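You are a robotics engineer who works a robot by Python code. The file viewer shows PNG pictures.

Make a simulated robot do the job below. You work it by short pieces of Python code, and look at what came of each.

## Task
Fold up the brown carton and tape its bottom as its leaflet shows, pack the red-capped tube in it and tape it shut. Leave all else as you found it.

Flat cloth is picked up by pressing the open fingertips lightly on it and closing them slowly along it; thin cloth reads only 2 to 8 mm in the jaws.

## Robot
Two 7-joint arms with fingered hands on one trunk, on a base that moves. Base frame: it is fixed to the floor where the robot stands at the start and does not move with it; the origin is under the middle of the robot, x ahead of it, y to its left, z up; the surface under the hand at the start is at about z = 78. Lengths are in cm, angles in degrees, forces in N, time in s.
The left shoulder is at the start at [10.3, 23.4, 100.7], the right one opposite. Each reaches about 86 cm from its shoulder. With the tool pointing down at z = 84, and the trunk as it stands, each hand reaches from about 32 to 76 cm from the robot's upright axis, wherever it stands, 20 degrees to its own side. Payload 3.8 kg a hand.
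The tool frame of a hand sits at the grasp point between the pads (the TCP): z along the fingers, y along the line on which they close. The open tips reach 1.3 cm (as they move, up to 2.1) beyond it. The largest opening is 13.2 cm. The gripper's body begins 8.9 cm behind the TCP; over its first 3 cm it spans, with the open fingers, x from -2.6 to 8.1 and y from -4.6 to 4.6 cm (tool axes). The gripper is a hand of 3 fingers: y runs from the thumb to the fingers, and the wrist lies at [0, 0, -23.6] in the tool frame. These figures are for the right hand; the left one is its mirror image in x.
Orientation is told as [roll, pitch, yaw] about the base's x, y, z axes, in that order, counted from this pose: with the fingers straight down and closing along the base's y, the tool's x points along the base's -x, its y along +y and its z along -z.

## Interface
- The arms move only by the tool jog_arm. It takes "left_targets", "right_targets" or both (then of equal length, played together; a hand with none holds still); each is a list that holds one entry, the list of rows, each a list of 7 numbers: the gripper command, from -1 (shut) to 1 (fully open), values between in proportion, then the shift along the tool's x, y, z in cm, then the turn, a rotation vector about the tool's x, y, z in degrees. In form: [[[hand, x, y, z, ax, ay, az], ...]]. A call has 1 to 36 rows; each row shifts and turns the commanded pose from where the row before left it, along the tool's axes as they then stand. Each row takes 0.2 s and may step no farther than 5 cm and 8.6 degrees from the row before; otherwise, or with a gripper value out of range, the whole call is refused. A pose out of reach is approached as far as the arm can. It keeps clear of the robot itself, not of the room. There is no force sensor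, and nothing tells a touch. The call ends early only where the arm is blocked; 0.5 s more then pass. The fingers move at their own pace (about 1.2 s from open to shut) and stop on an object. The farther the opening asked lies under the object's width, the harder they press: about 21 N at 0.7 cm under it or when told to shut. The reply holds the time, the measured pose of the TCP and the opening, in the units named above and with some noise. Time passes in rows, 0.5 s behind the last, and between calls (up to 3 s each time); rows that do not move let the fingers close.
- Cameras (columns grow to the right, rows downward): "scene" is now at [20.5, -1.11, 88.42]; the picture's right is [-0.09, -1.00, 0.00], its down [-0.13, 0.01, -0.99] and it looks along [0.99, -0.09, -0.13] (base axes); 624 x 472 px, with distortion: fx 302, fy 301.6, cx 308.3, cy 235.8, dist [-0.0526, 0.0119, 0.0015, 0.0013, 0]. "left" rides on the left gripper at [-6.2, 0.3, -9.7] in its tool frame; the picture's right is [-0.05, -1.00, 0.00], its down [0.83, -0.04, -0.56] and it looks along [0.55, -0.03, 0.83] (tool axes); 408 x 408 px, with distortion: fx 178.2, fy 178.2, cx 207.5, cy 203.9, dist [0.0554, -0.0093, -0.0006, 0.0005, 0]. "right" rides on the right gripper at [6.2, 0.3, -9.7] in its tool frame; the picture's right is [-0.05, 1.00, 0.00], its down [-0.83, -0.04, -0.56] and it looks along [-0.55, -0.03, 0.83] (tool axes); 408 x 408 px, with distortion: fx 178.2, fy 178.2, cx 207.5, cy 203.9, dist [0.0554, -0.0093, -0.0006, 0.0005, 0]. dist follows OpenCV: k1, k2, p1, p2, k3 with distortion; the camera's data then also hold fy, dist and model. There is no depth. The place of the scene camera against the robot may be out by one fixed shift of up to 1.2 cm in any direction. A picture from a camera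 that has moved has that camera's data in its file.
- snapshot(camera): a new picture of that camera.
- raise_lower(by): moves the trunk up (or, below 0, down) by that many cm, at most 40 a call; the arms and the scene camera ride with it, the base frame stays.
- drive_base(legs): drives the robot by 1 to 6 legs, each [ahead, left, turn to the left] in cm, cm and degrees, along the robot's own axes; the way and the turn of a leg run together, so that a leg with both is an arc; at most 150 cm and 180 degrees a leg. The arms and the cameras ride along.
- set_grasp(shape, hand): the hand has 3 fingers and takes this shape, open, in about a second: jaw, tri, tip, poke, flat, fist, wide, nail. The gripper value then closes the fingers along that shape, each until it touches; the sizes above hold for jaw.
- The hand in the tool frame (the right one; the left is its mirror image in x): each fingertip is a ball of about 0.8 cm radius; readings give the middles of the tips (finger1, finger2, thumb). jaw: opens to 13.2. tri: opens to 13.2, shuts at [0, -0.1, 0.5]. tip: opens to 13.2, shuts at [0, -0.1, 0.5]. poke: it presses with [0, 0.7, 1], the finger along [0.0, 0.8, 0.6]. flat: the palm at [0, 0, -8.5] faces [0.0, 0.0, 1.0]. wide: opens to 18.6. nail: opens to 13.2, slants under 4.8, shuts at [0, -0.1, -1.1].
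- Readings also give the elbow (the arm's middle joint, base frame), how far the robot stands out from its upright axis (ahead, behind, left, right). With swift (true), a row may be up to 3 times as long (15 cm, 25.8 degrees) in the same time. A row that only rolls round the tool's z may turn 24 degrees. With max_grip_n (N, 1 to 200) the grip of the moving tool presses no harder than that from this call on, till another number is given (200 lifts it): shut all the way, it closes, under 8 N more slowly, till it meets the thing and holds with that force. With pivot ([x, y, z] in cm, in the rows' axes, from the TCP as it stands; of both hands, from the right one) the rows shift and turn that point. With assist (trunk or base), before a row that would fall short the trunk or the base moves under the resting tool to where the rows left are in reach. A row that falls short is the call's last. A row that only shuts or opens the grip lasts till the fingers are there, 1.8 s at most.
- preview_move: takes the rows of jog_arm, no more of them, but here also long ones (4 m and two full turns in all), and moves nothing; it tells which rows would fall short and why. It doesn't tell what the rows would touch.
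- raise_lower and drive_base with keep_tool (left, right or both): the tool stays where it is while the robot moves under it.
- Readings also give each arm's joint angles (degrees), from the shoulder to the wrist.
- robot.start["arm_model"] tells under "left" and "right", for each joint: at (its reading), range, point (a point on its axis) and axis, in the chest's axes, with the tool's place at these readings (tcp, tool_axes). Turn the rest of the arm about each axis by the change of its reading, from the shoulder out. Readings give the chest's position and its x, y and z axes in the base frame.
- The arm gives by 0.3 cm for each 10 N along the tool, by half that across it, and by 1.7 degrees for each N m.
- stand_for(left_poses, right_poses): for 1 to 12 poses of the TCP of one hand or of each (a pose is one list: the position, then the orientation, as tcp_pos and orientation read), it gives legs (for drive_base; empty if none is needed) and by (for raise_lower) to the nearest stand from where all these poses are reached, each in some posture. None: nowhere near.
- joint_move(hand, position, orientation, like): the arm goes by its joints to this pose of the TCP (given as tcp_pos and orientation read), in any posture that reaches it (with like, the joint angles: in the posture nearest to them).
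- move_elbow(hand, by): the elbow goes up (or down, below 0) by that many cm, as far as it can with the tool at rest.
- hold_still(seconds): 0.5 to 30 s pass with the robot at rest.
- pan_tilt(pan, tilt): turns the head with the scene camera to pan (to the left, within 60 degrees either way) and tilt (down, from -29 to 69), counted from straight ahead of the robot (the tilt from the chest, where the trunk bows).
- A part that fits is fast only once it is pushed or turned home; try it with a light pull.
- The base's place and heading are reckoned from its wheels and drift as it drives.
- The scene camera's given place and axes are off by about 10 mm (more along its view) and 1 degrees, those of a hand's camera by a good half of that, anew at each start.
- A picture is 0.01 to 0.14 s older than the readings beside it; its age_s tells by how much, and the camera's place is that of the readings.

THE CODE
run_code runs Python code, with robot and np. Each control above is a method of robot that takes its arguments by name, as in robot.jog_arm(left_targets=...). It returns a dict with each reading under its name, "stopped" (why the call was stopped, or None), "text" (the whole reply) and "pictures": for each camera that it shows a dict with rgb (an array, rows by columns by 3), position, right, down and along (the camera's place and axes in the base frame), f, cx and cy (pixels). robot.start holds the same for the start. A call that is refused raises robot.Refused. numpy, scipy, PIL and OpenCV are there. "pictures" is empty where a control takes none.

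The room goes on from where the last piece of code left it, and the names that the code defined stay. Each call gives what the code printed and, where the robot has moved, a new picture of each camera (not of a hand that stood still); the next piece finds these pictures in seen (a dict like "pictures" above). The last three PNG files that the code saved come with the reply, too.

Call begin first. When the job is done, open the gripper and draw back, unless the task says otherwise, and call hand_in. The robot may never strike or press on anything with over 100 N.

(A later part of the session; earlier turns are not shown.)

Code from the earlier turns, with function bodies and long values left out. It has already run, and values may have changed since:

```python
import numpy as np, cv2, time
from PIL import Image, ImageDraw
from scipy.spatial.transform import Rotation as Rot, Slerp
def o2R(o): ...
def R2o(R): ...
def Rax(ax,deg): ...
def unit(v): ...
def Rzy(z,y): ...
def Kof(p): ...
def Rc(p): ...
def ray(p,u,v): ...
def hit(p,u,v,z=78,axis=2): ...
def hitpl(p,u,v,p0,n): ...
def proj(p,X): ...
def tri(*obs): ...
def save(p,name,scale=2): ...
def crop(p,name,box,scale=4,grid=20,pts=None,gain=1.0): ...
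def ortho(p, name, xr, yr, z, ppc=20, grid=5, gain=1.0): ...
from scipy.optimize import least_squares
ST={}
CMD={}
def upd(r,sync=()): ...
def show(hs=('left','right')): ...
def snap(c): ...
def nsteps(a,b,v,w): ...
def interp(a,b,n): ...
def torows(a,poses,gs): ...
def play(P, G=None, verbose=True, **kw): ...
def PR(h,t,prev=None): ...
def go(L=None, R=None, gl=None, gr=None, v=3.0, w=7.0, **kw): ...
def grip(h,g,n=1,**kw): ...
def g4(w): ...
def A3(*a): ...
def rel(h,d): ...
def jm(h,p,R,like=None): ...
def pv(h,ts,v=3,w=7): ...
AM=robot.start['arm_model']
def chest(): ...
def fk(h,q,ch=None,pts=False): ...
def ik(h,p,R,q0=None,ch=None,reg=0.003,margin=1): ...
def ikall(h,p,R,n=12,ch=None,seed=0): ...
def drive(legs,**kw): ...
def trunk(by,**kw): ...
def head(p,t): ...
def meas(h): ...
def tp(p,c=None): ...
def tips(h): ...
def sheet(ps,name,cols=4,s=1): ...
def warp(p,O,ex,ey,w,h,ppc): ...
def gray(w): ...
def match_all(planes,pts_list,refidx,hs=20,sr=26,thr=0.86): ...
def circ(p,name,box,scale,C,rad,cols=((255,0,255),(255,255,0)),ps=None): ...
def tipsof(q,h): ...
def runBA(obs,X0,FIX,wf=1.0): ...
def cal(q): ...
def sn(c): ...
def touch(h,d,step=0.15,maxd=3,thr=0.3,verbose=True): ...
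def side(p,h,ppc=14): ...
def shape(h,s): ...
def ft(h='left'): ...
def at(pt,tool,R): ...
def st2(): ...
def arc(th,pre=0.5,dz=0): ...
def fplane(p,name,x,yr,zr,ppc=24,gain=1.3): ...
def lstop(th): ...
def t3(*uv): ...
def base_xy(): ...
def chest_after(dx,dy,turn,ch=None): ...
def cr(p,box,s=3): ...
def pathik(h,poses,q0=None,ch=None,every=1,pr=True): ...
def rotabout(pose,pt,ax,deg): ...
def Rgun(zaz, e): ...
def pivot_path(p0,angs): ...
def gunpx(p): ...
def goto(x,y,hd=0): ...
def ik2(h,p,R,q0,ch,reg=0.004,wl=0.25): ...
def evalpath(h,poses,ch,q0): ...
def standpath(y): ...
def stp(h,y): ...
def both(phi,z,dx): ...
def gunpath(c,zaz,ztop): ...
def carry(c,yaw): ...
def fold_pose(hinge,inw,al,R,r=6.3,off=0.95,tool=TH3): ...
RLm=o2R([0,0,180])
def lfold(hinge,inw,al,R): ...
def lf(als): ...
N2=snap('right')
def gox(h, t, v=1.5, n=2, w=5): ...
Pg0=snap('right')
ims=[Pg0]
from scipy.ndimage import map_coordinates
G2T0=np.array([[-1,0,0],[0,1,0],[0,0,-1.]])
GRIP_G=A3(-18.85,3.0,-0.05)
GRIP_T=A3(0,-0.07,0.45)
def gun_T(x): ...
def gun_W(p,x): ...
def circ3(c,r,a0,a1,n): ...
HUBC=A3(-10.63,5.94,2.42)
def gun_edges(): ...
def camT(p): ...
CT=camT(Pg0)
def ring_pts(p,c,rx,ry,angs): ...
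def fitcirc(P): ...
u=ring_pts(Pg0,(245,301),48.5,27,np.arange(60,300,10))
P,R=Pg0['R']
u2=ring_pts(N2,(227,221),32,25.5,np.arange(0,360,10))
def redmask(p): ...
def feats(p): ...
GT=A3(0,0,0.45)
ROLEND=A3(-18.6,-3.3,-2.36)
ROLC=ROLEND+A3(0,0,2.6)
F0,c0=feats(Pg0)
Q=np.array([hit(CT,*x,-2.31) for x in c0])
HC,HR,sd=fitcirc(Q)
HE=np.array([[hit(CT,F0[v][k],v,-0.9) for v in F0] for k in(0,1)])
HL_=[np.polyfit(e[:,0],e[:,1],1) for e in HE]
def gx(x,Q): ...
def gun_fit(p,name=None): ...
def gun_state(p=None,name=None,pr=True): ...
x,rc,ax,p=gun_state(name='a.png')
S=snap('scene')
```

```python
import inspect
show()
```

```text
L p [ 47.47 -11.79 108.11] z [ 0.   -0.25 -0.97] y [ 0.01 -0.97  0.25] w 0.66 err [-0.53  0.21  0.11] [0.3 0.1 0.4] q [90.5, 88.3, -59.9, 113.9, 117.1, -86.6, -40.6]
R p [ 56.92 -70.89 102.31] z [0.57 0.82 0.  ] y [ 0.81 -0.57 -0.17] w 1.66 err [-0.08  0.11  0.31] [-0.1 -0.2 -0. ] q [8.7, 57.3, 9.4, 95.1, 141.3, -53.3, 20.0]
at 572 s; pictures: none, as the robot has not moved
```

```python
ps=snap('scene'); pr_=snap('right'); pl=snap('left')
Image.fromarray(ps['rgb']).resize((1248,944),Image.LANCZOS).save('a.png')
Image.fromarray(pr_['rgb']).resize((1020,1020),Image.LANCZOS).save('b.png')
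Image.fromarray(pl['rgb']).resize((816,816),Image.LANCZOS).save('c.png')
print(base_xy(), ST['trunk travel left (down, up)'])
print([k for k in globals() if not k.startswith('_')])
```

```text
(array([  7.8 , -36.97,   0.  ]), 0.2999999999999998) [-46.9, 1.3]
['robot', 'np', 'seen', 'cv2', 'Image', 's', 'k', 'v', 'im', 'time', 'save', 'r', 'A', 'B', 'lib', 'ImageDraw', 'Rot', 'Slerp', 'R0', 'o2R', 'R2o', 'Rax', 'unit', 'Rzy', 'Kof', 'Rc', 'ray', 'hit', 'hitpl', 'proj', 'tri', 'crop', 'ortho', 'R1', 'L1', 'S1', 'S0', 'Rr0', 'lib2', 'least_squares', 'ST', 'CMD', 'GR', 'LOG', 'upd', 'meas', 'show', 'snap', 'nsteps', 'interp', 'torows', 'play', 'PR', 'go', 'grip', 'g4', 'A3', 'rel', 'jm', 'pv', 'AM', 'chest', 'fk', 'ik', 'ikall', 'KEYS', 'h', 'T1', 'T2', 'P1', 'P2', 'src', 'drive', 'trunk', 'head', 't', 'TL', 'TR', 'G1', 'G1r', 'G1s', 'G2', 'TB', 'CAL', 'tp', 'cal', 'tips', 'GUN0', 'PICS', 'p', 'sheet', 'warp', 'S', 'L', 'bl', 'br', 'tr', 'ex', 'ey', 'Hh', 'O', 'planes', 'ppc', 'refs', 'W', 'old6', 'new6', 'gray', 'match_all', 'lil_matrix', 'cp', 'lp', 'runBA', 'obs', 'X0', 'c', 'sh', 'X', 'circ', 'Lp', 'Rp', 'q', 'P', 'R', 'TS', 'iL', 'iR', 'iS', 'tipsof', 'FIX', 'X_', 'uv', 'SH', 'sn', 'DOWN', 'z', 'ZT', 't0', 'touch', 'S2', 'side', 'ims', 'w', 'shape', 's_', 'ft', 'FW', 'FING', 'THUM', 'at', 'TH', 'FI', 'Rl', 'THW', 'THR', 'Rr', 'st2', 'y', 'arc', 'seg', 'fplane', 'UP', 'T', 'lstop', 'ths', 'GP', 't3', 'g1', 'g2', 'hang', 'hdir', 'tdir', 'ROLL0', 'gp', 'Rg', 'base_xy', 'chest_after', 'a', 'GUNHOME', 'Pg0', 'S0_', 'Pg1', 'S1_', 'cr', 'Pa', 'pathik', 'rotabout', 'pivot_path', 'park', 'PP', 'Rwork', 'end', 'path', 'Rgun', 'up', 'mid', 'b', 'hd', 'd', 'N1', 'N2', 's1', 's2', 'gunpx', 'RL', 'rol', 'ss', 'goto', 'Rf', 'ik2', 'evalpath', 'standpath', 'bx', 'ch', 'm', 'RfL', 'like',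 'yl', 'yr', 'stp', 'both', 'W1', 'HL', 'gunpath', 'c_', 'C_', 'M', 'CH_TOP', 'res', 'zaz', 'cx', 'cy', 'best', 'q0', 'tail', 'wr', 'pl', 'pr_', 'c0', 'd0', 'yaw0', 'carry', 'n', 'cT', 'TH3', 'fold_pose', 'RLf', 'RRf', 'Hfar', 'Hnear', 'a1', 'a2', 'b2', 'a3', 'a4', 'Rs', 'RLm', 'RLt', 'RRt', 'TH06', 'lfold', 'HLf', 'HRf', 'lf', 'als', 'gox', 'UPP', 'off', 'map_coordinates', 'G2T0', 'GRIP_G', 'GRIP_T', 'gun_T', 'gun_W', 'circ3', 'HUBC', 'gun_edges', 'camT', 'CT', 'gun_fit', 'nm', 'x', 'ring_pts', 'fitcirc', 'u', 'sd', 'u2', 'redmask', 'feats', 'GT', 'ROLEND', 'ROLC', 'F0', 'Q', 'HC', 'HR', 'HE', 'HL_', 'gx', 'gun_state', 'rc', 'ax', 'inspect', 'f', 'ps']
at 572 s; pictures: a.png, b.png, c.png
```

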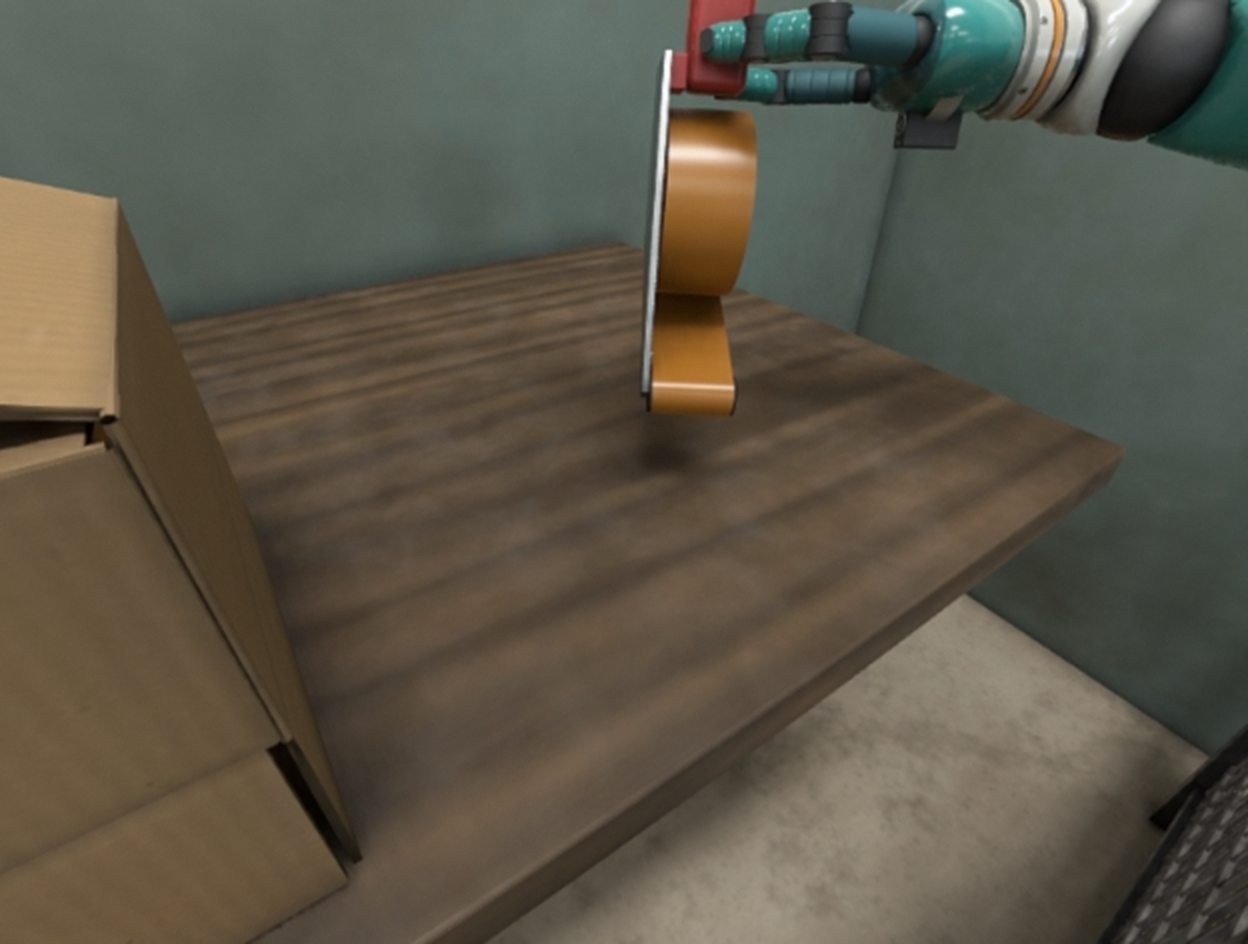

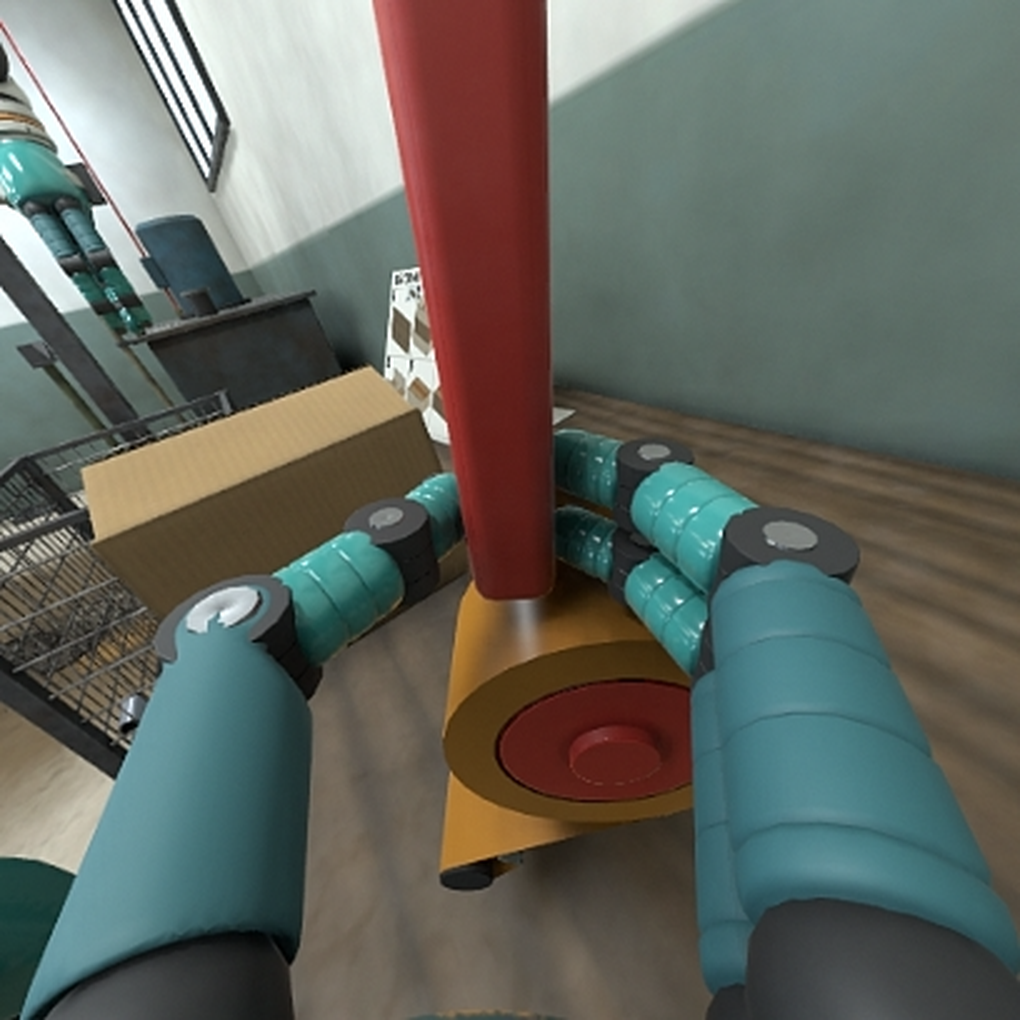

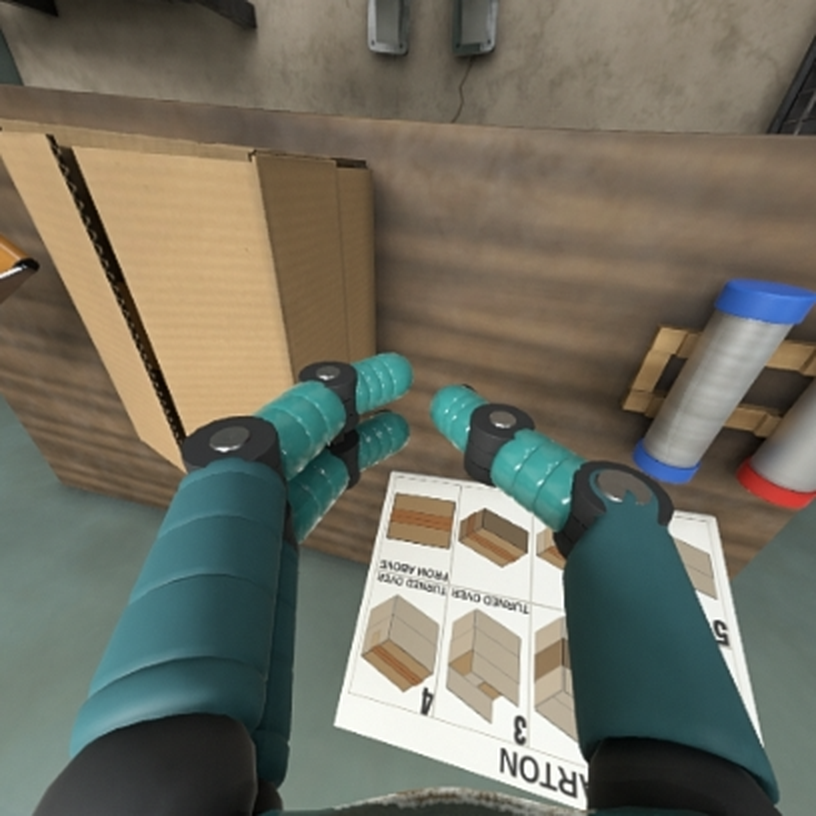

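```python
print(np.array(AM['right']['range']).tolist())
YS=-33.1; XF=64.9; XN=40.55; ZS=96.9
RLc=A3(-18.6,-3.3,0.24)
def gp_(x,z,e,y=None,zaz=90): return at(A3(x,YS if y is None else y,z),RLc,Rgun(zaz,e))
q0=np.array(ST['right_joint angles'],float)
for (bx,by,hd) in [(9,-24,10),(10,-28,10),(10,-30,0),(11,-26,15),(11,-32,10)]:
    b,h0=base_xy(); ch=chest_after(bx-b[0],by-b[1],hd-h0)
    for e0 in (100,115,130):
        K=[gp_(XF+4,104,e0),gp_(XF+4,91.4,e0),gp_(XF+1.2,91.4,e0),gp_(XF+1.2,ZS,e0),gp_(XF,ZS+1.2,min(e0,100)),gp_(60,ZS+1.2,85),gp_(55,ZS+1.2,78)]
        we,wm,j,Q=evalpath('right',K,ch,q0)
        print((bx,by,hd),e0,we,wm,j,Q[2].round(),Q[-1].round())
```

```text
[[-66.0, 170.0], [-23.0, 147.0], [-147.0, 147.0], [2.0, 144.0], [-164.0, 164.0], [-115.0, 115.0], [-172.0, 172.0]]
(9, -24, 10) 100 0.02 30 30 [ 57.  44. -10.  57. 131. -80.  24.] [ 32.  50.   9. 112. 127. -64.  33.]
(9, -24, 10) 115 1.47 9 31 [ 73.  40. -20.  24. 135. -90.  23.] [ 31.  53.   7. 112. 130. -62.  31.]
(9, -24, 10) 130 4.17 9 54 [ 78.  38. -38.  11. 150. -89.  30.] [ 30.  59.   3. 112. 136. -57.  25.]
(10, -28, 10) 100 0.01 28 29 [ 56.  42. -12.  63. 130. -74.  26.] [ 34.  50.   3. 116. 123. -57.  36.]
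(10, -28, 10) 115 0.51 10 29 [ 67.  37. -13.  39. 128. -83.  30.] [ 34.  47.   5. 116. 121. -60.  38.]
(10, -28, 10) 130 3.23 9 59 [ 78.  34. -33.  11. 144. -88.  30.] [ 34.  57.  -2. 116. 131. -51.  30.]
(10, -30, 0) 100 0.03 16 34 [ 71.  27. -16.  45. 125. -79.  21.] [ 48.  38.  -9. 108. 117. -61.  36.]
(10, -30, 0) 115 2.97 9 44 [ 86.  23. -39.  11. 147. -85.  18.] [ 51.  50. -20. 108. 131. -50.  27.]
(10, -30, 0) 130 5.7 9 44 [ 84.  23. -42.  11. 149. -79.  30.] [ 52.  51. -21. 108. 132. -49.  26.]
(11, -26, 15) 100 0.01 23 26 [ 46.  49.  -6.  73. 133. -72.  28.] [ 22.  53.  15. 121. 127. -58.  36.]
(11, -26, 15) 115 0.01 23 26 [ 55.  46.  -9.  54. 132. -79.  35.] [ 23.  51.  16. 121. 124. -60.  38.]
(11, -26, 15) 130 1.58 9 45 [ 69.  41. -18.  21. 135. -90.  34.] [ 23.  52.  16. 121. 125. -59.  37.]
(11, -32, 10) 100 0.01 24 28 [ 56.  40. -14.  68. 128. -68.  29.] [ 37.  50.  -3. 120. 118. -50.  40.]
(11, -32, 10) 115 0.02 22 28 [ 64.  35. -15.  47. 128. -76.  33.] [ 37.  47.  -2. 120. 116. -53.  41.]
(11, -32, 10) 130 2.45 9 60 [ 79.  30. -31.  11. 142. -86.  30.] [ 38.  55.  -7. 120. 123. -46.  36.]
at 572 s; pictures: none, as the robot has not moved
```

```python
go(R=(A3(57,-69,123.5),Rgun(65,100)),v=2,w=4)
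goto(9.3,-26.5,10)
head(-25,25)
gun_state()
ps=snap('scene'); pl=snap('left'); pr_=snap('right')
box=[A3(x,y,z) for x in(XN,XF) for y in(-24.4,-41.9) for z in(96.7,86.5)]
crop(ps,'a.png',(0,0,624,472),2,grid=0,pts=box)
crop(pl,'b.png',(0,0,408,408),2.5,grid=0,pts=box)
crop(pr_,'c.png',(0,0,408,408),2.5,grid=0,pts=box)
show()
```

```text
R p [ 56.74 -68.81 123.86] z [ 0.42  0.91 -0.  ] y [ 0.89 -0.41 -0.17] w 1.66 err [-0.26  0.19  0.36] [-0.2 -0.3  0.2] q [29.7, 70.0, 15.0, 93.8, 141.2, -63.3, 47.5]
None [] [6.34, -28.08, 3.7] [52.4, 28.0, 58.6, 61.1]
(array([  9.29, -27.25,   0.  ]), 9.8)
gun rot [ 1.   2.3 -0.2] sh [-0.14 -0.    0.1 ] res 0.35 roller [ 56.81 -47.32 105.84] axis [0.25 0.97 0.04]
L p [ 44.24   4.71 108.22] z [ 0.04 -0.25 -0.97] y [ 0.17 -0.95  0.26] w 0.66 err [-0.    0.01  0.02] [0. 0. 0.] q [90.3, 88.1, -60.1, 113.8, 117.0, -86.5, -40.7]
R p [ 62.66 -50.   123.78] z [0.26 0.96 0.  ] y [ 0.95 -0.26 -0.17] w 1.66 err [-0.01  0.02  0.01] [-0.  0.  0.] q [29.6, 69.9, 15.0, 93.9, 141.1, -63.1, 47.4]
at 579 s; pictures: scene, right, left, a.png, b.png, c.png
```

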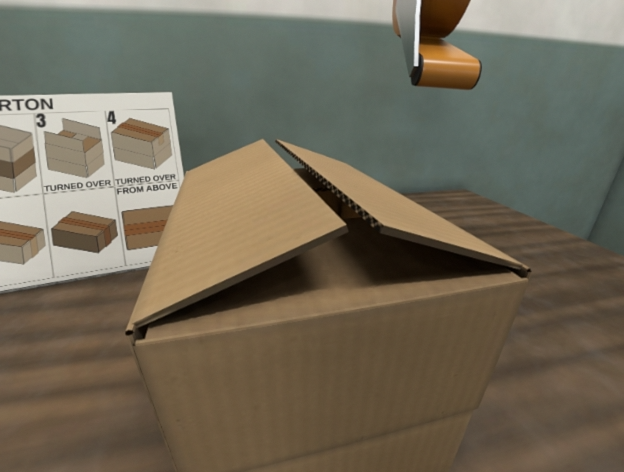

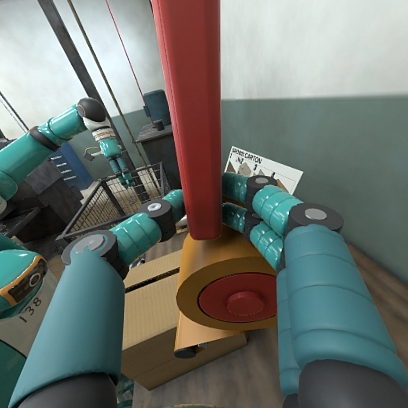

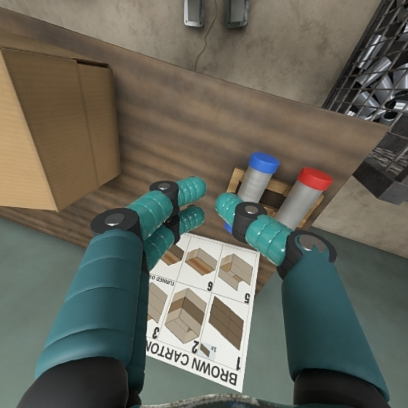

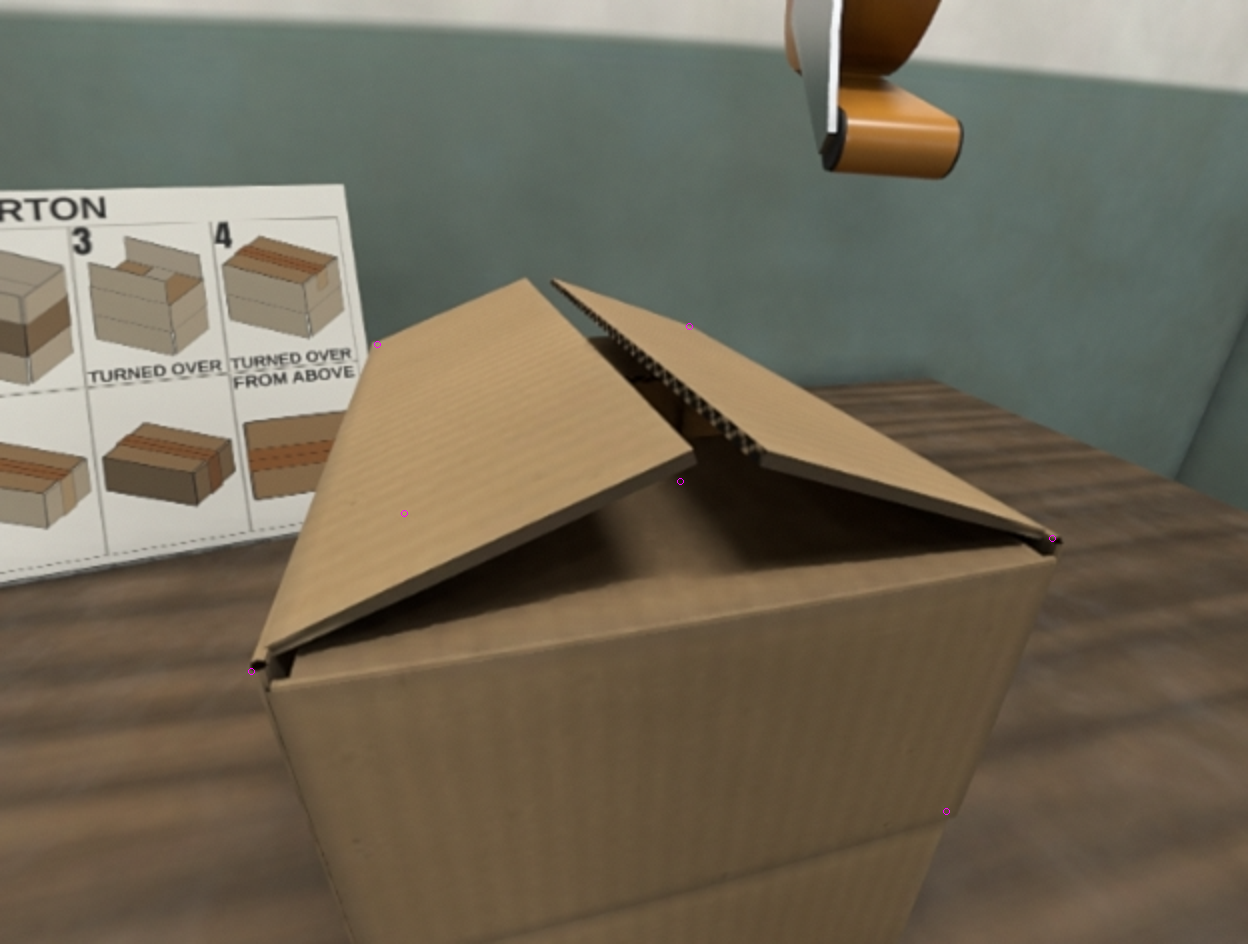

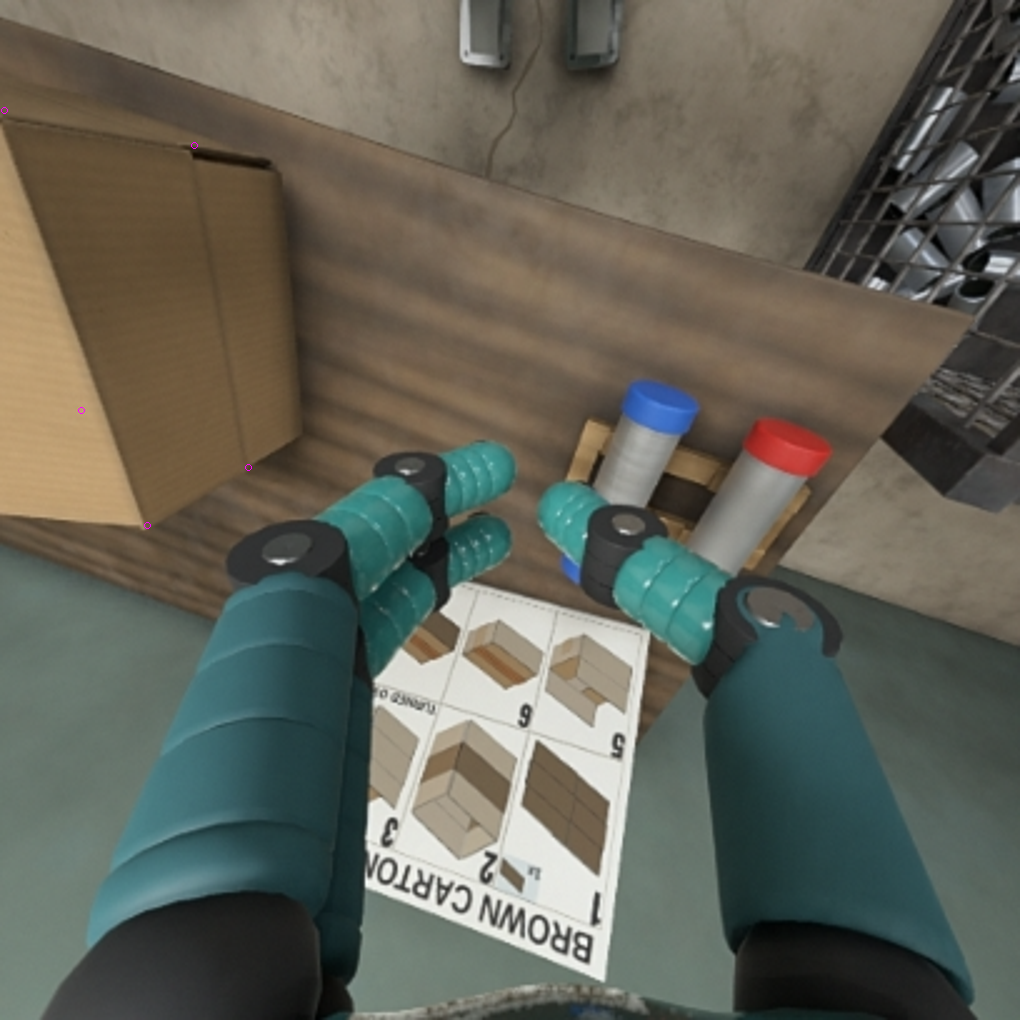

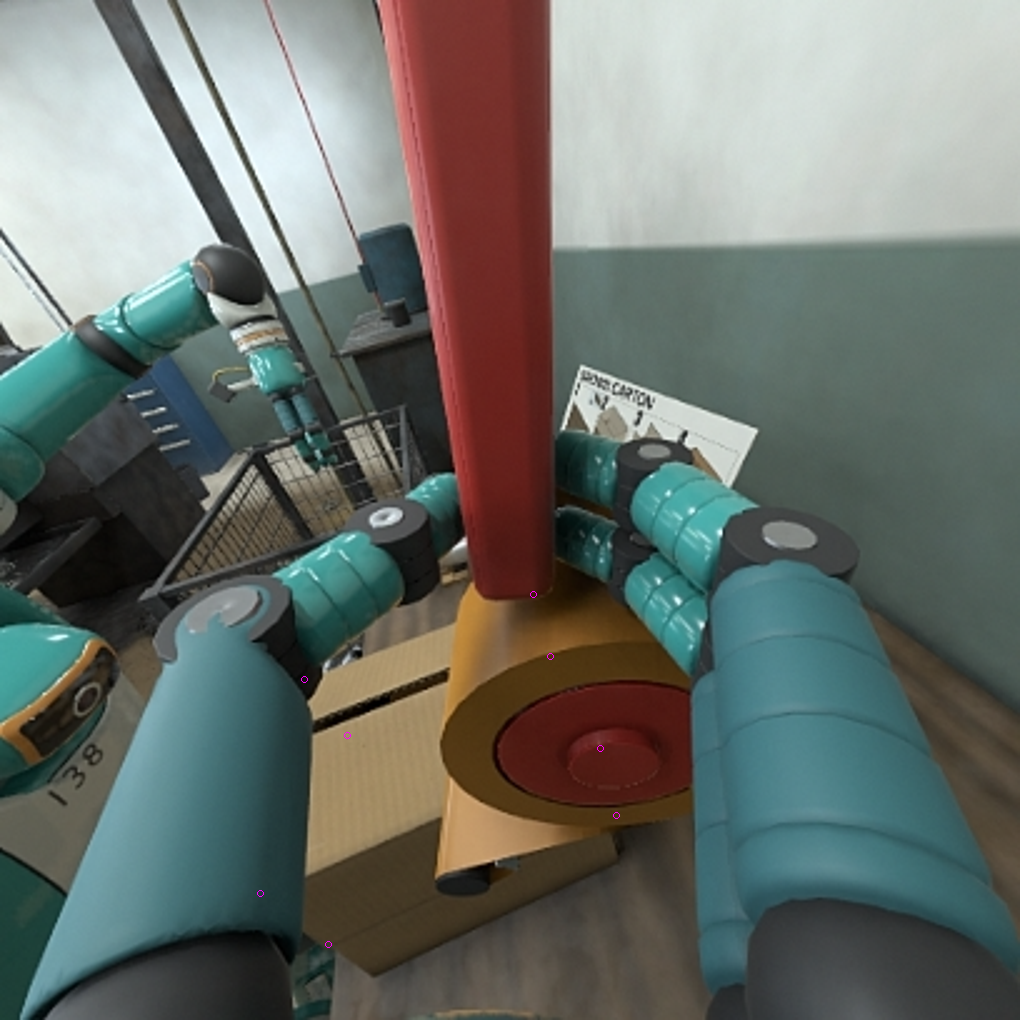

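```python
grip('left',g4(7.5)); ft('left')
tL=(A3(46.5,YS,106),RLm)
print(RLm)
mid=(A3(47,-15,108),Rax([1,0,0],-7)@RLm)
pathik('left',[mid,tL,(A3(46.5,YS,98.5),RLm)])
pv('left',[mid,tL,(A3(46.5,YS,98.5),RLm)])
```

```text
L p [ 44.24   4.71 108.22] z [ 0.04 -0.25 -0.97] y [ 0.17 -0.95  0.26] w 7.42 err [-0.    0.01  0.02] [0. 0. 0.] q [90.3, 88.1, -60.1, 113.8, 117.0, -86.5, -40.7]
579.5 7.42 [[-1.2, 4.54, 0.6], [1.22, 4.52, 0.53], [0.07, -4.63, 0.39]]
[[ 1. -0.  0.]
 [-0. -1.  0.]
 [ 0.  0. -1.]]
0 [ 47. -15. 108.] z [ 0.   -0.12 -0.99] [107.  53. -68. 109. 109. -89. -19.] 0.0 elb [ 34.  15. 128.]
1 [ 46.5 -33.1 106. ] z [ 0.  0. -1.] [118.  20. -74.  87. 107. -90.  -7.] 0.0 elb [ 40.  -4. 129.]
2 [ 46.5 -33.1  98.5] z [ 0.  0. -1.] [112.  18. -79.  90. 100. -84.  -5.] 0.0 elb [ 41.  -4. 125.]
every row is in reach
left fingertips at the last pose, as now bent (base frame): [[40.9, -42.3, 97.8], [43.3, -42.5, 97.9], [43.1, -33.4, 98.0]]
at 580 s; pictures: scene, left
```

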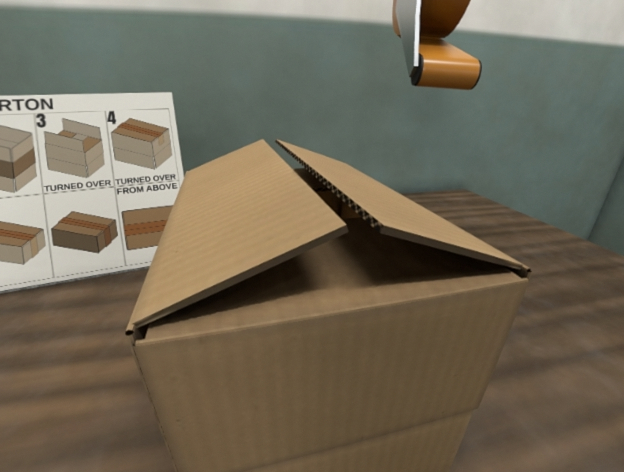

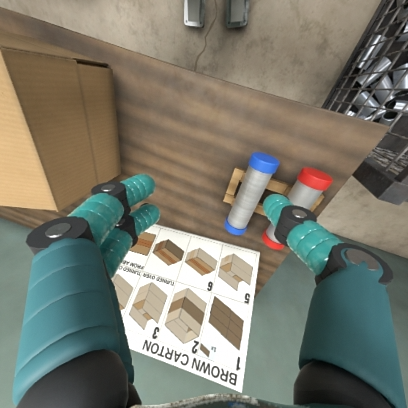

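```python
go(R=gp_(XF+4.5,104.5,103),v=2,w=3)
go(L=[mid,(A3(46,YS,104),RLm)],v=3,w=5)
gox('left',(A3(46,YS,102.5),RLm))
x,rc,ax,pr_=gun_state()
pl=snap('left'); ps=snap('scene')
crop(pl,'b.png',(0,0,408,408),2.5,grid=0,pts=box+[rc])
crop(ps,'a.png',(0,0,624,472),2,grid=0,pts=box+[rc])
```

```text
R p [ 76.75 -33.3  121.9 ] z [ 0.  1. -0.] y [ 0.97 -0.   -0.22] w 1.7 err [-0.05  0.04  0.02] [-0.1 -0.  -0.1] q [78.3, 43.9, -15.1, 41.5, 130.2, -82.4, 33.1]
L p [ 45.74 -33.16 104.02] z [ 0.  0. -1.] y [ 0. -1. -0.] w 7.46 err [-0.26 -0.06  0.02] [ 0.1 -0.1  0.1] q [114.8, 19.2, -73.4, 89.8, 103.8, -89.9, -4.9]
L p [ 46.07 -33.14 102.48] z [ 0.  0. -1.] y [-0. -1.  0.] w 7.46 err [-0.13 -0.12 -0.19] [ 0.  -0.1  0.1] q [113.5, 18.9, -74.3, 90.1, 102.4, -88.8, -4.9]
gun rot [ 0.9  2.5 -0.2] sh [-0.2   0.01  0.1 ] res 0.35 roller [ 69.48 -32.16 104.25] axis [0.   1.   0.04]
at 586 s; pictures: scene, right, left, b.png, a.png
```

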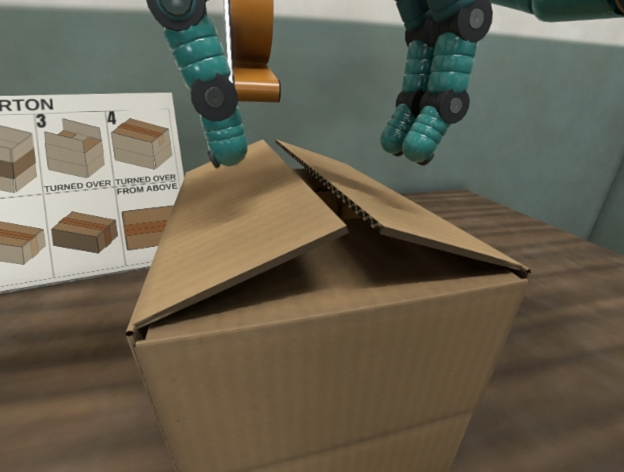

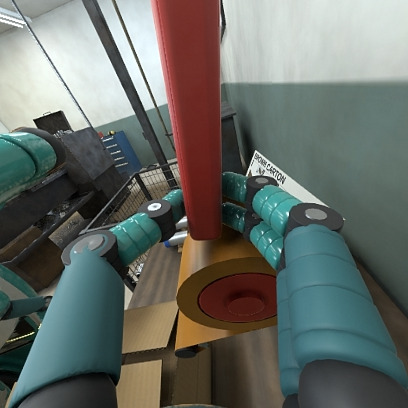

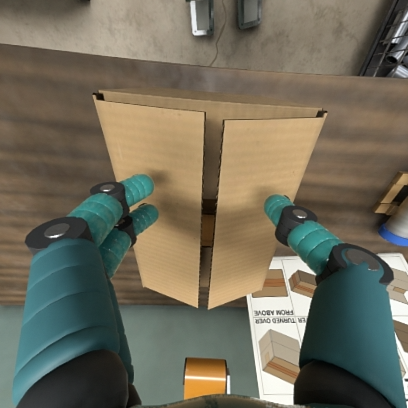

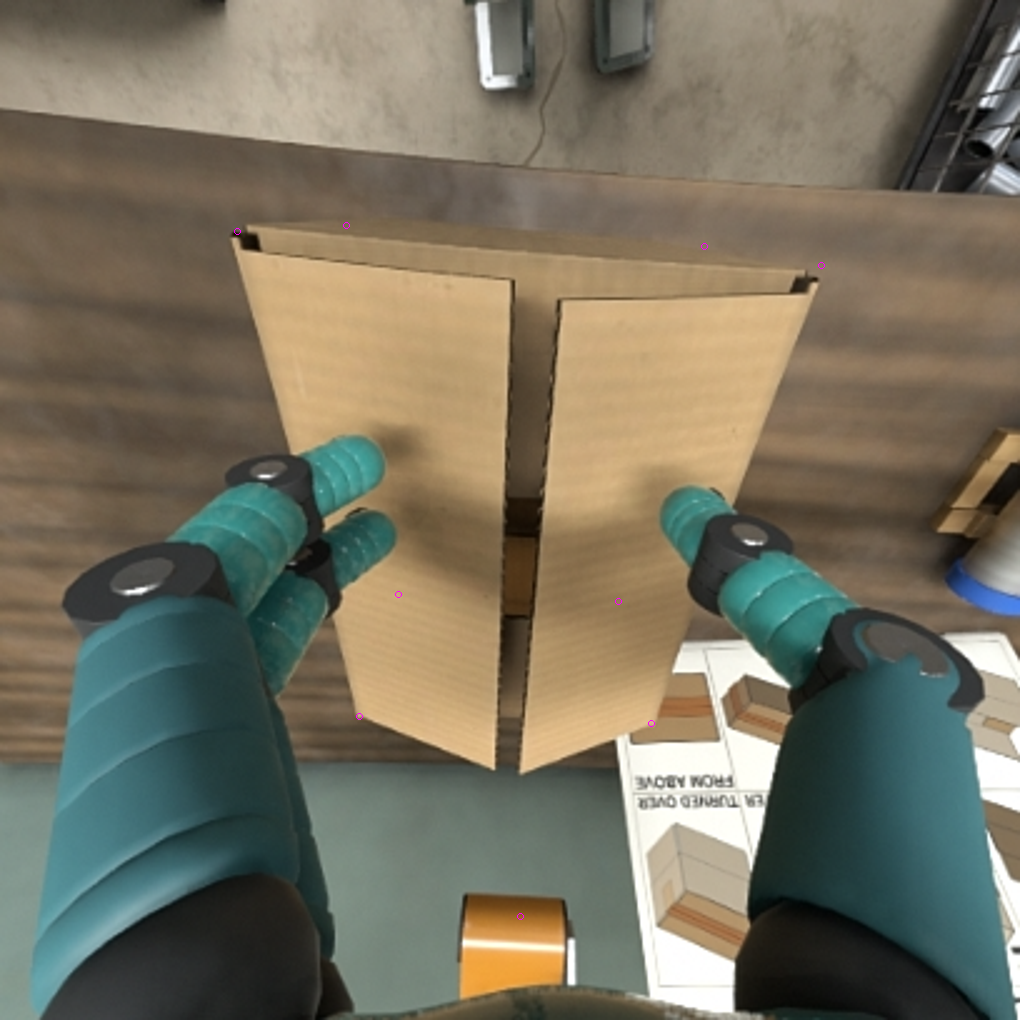

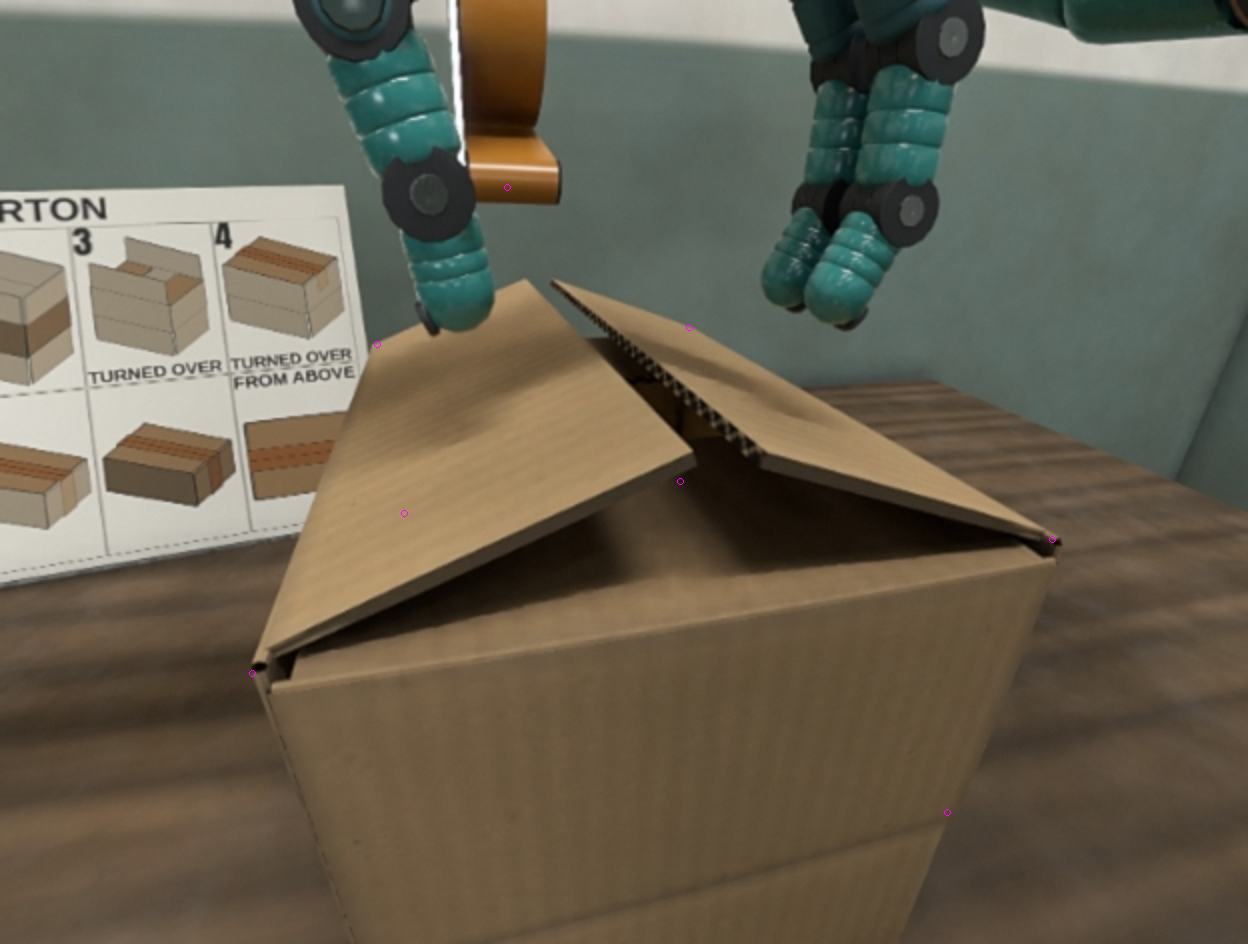

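```python
go(L=rel('left',A3(0,0,-3.2)),v=0.8,verbose=False); st2()
for i in range(7):
    go(L=rel('left',A3(0,0,-0.2)),verbose=False); p,R=meas('left'); print(CMD['left'][0][2].round(2),p.round(2),(p-CMD['left'][0]).round(2),np.degrees(Rot.from_matrix(R@CMD['left'][1].T).as_rotvec()).round(1),ST['left_fingertips'],ST['left_width'])
pl=snap('left'); ps=snap('scene')
crop(pl,'b.png',(0,0,408,408),2.5,grid=0,pts=box+[rc])
crop(ps,'a.png',(0,0,624,472),2,grid=0,pts=box+[rc])
```

```text
l thumb [ 46.18 -28.45  99.21] err [-0.1  -0.06  0.13] [-0.  -0.2  0.1] 7.5  r thumb [ 75.17 -32.7  122.22] err [ 0.05  0.09 -0.03] [-0.2 -0.  -0.4] 1.7
99.27 [ 46.07 -33.06  99.43] [-0.13 -0.04  0.16] [-0.1 -0.2  0.1] [[-1.25, 4.51, 0.44], [1.17, 4.62, 0.46], [0.07, -4.63, 0.39]] 7.49
99.07 [ 46.11 -33.13  99.18] [-0.09 -0.11  0.11] [-0.  -0.4  0.1] [[-1.24, 4.59, 0.5], [1.17, 4.62, 0.46], [0.07, -4.63, 0.39]] 7.49
98.87 [ 46.13 -33.12  99.05] [-0.07 -0.1   0.18] [-0.  -0.3  0.1] [[-1.18, 4.5, 0.55], [1.17, 4.62, 0.46], [-0.01, -4.7, 0.48]] 7.6
98.67 [ 46.19 -33.18  98.93] [-0.02 -0.16  0.26] [-0.  -0.3  0.1] [[-1.18, 4.5, 0.55], [1.17, 4.62, 0.46], [-0.01, -4.7, 0.48]] 7.55
98.47 [ 46.05 -33.19  98.87] [-0.16 -0.18  0.4 ] [-0.  -0.3  0.1] [[-1.16, 4.6, 0.53], [1.22, 4.51, 0.5], [0.04, -4.73, 0.55]] 7.59
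98.27 [ 46.02 -33.22  98.56] [-0.18 -0.2   0.29] [-0.  -0.3  0.1] [[-1.16, 4.6, 0.53], [1.22, 4.51, 0.5], [0.06, -4.66, 0.39]] 7.45
98.07 [ 46.21 -33.22  98.47] [ 0.01 -0.2   0.4 ] [-0.1 -0.2  0.2] [[-1.25, 4.56, 0.53], [1.29, 4.59, 0.51], [0.06, -4.66, 0.39]] 7.62
at 592 s; pictures: scene, left, b.png, a.png
```

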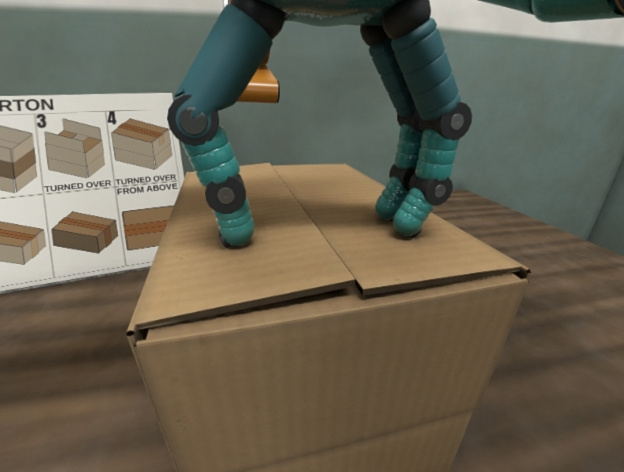

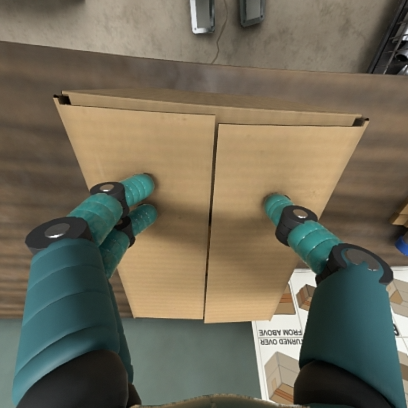

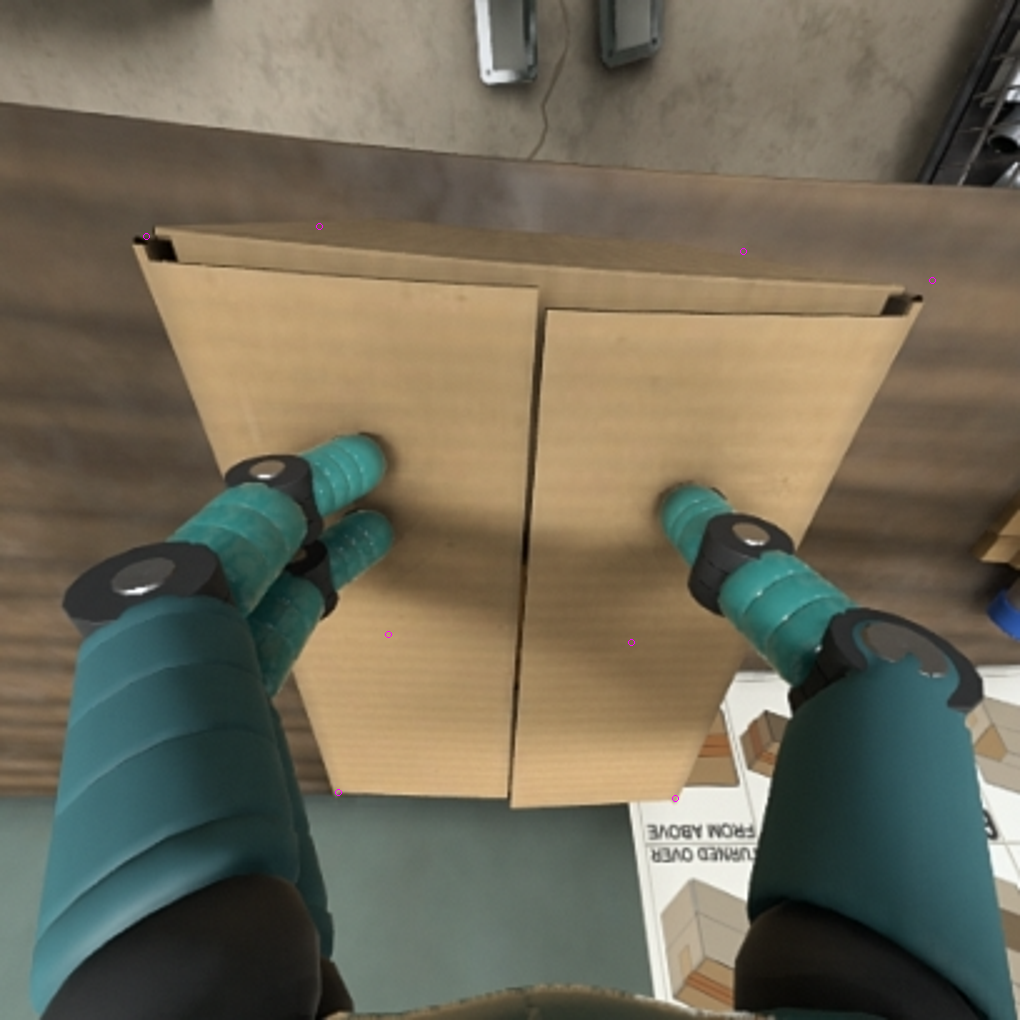

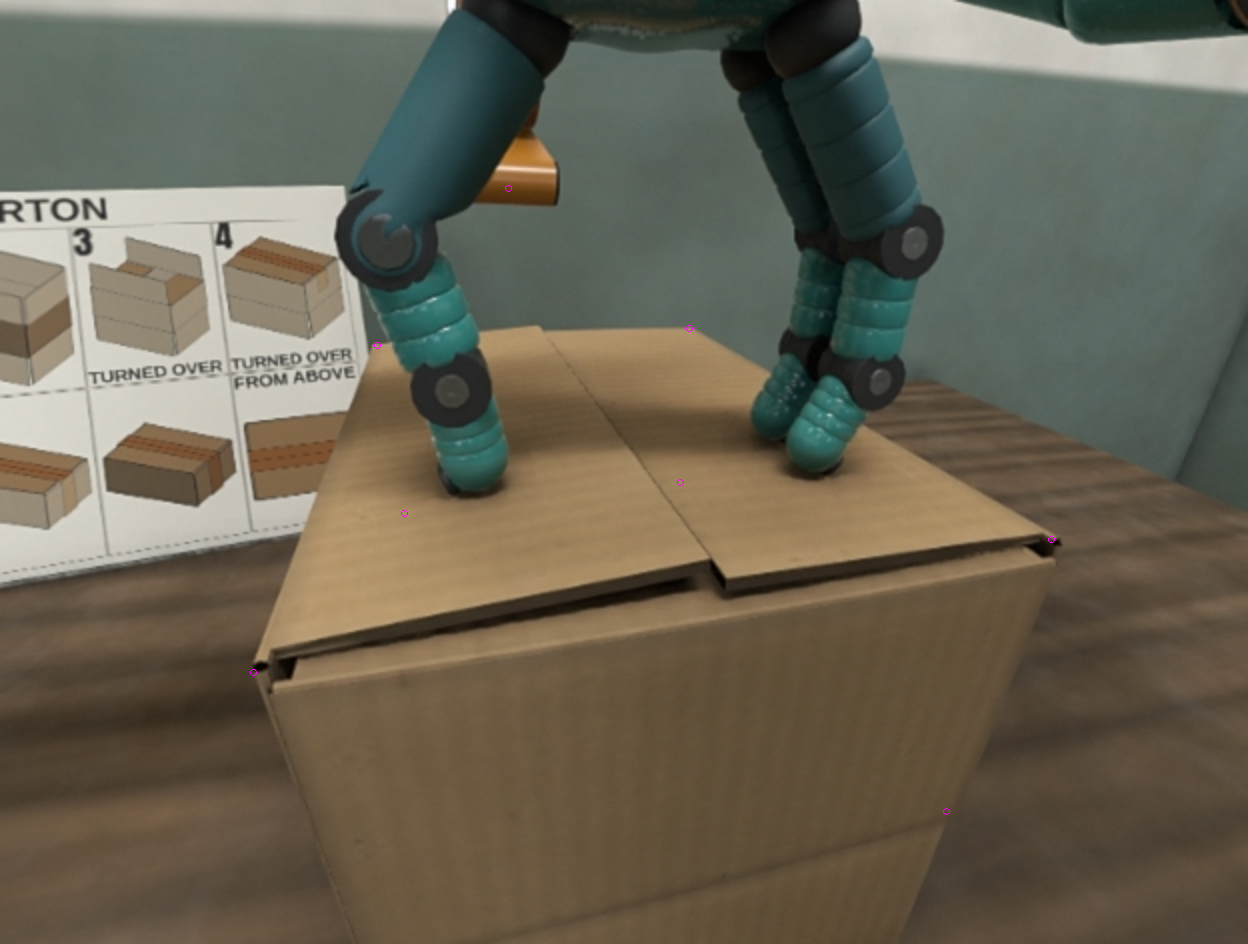

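```python
go(L=(CMD['left'][0],Rax([1,0,0],-1.0)@CMD['left'][1]),verbose=False)
for i in range(3):
    go(L=rel('left',A3(0,0,-0.15)),verbose=False); p,R=meas('left'); print(CMD['left'][0][2].round(2),p.round(2),(p-CMD['left'][0]).round(2),np.degrees(Rot.from_matrix(R@CMD['left'][1].T).as_rotvec()).round(1),ST['left_fingertips'],ST['left_width'])
pl=snap('left'); ps=snap('scene')
ortho(pl,'b.png',(38,68),(-45,-21),96.9,ppc=30,grid=2)
crop(ps,'a.png',(100,130,560,380),3,grid=0)
```

```text
97.92 [ 46.06 -33.18  98.29] [-0.15 -0.17  0.37] [ 0.2 -0.1  0.1] [[-1.12, 4.58, 0.49], [1.19, 4.51, 0.53], [-0.02, -4.74, 0.43]] 7.52
97.77 [ 45.96 -33.26  98.19] [-0.25 -0.25  0.42] [ 0.2 -0.1  0. ] [[-1.19, 4.56, 0.64], [1.22, 4.52, 0.56], [-0.02, -4.74, 0.43]] 7.49
97.62 [ 45.95 -33.25  98.16] [-0.25 -0.23  0.54] [0.3 0.  0.1] [[-1.11, 4.6, 0.54], [1.18, 4.55, 0.53], [-0.02, -4.74, 0.43]] 7.42
at 595 s; pictures: scene, b.png, a.png
```

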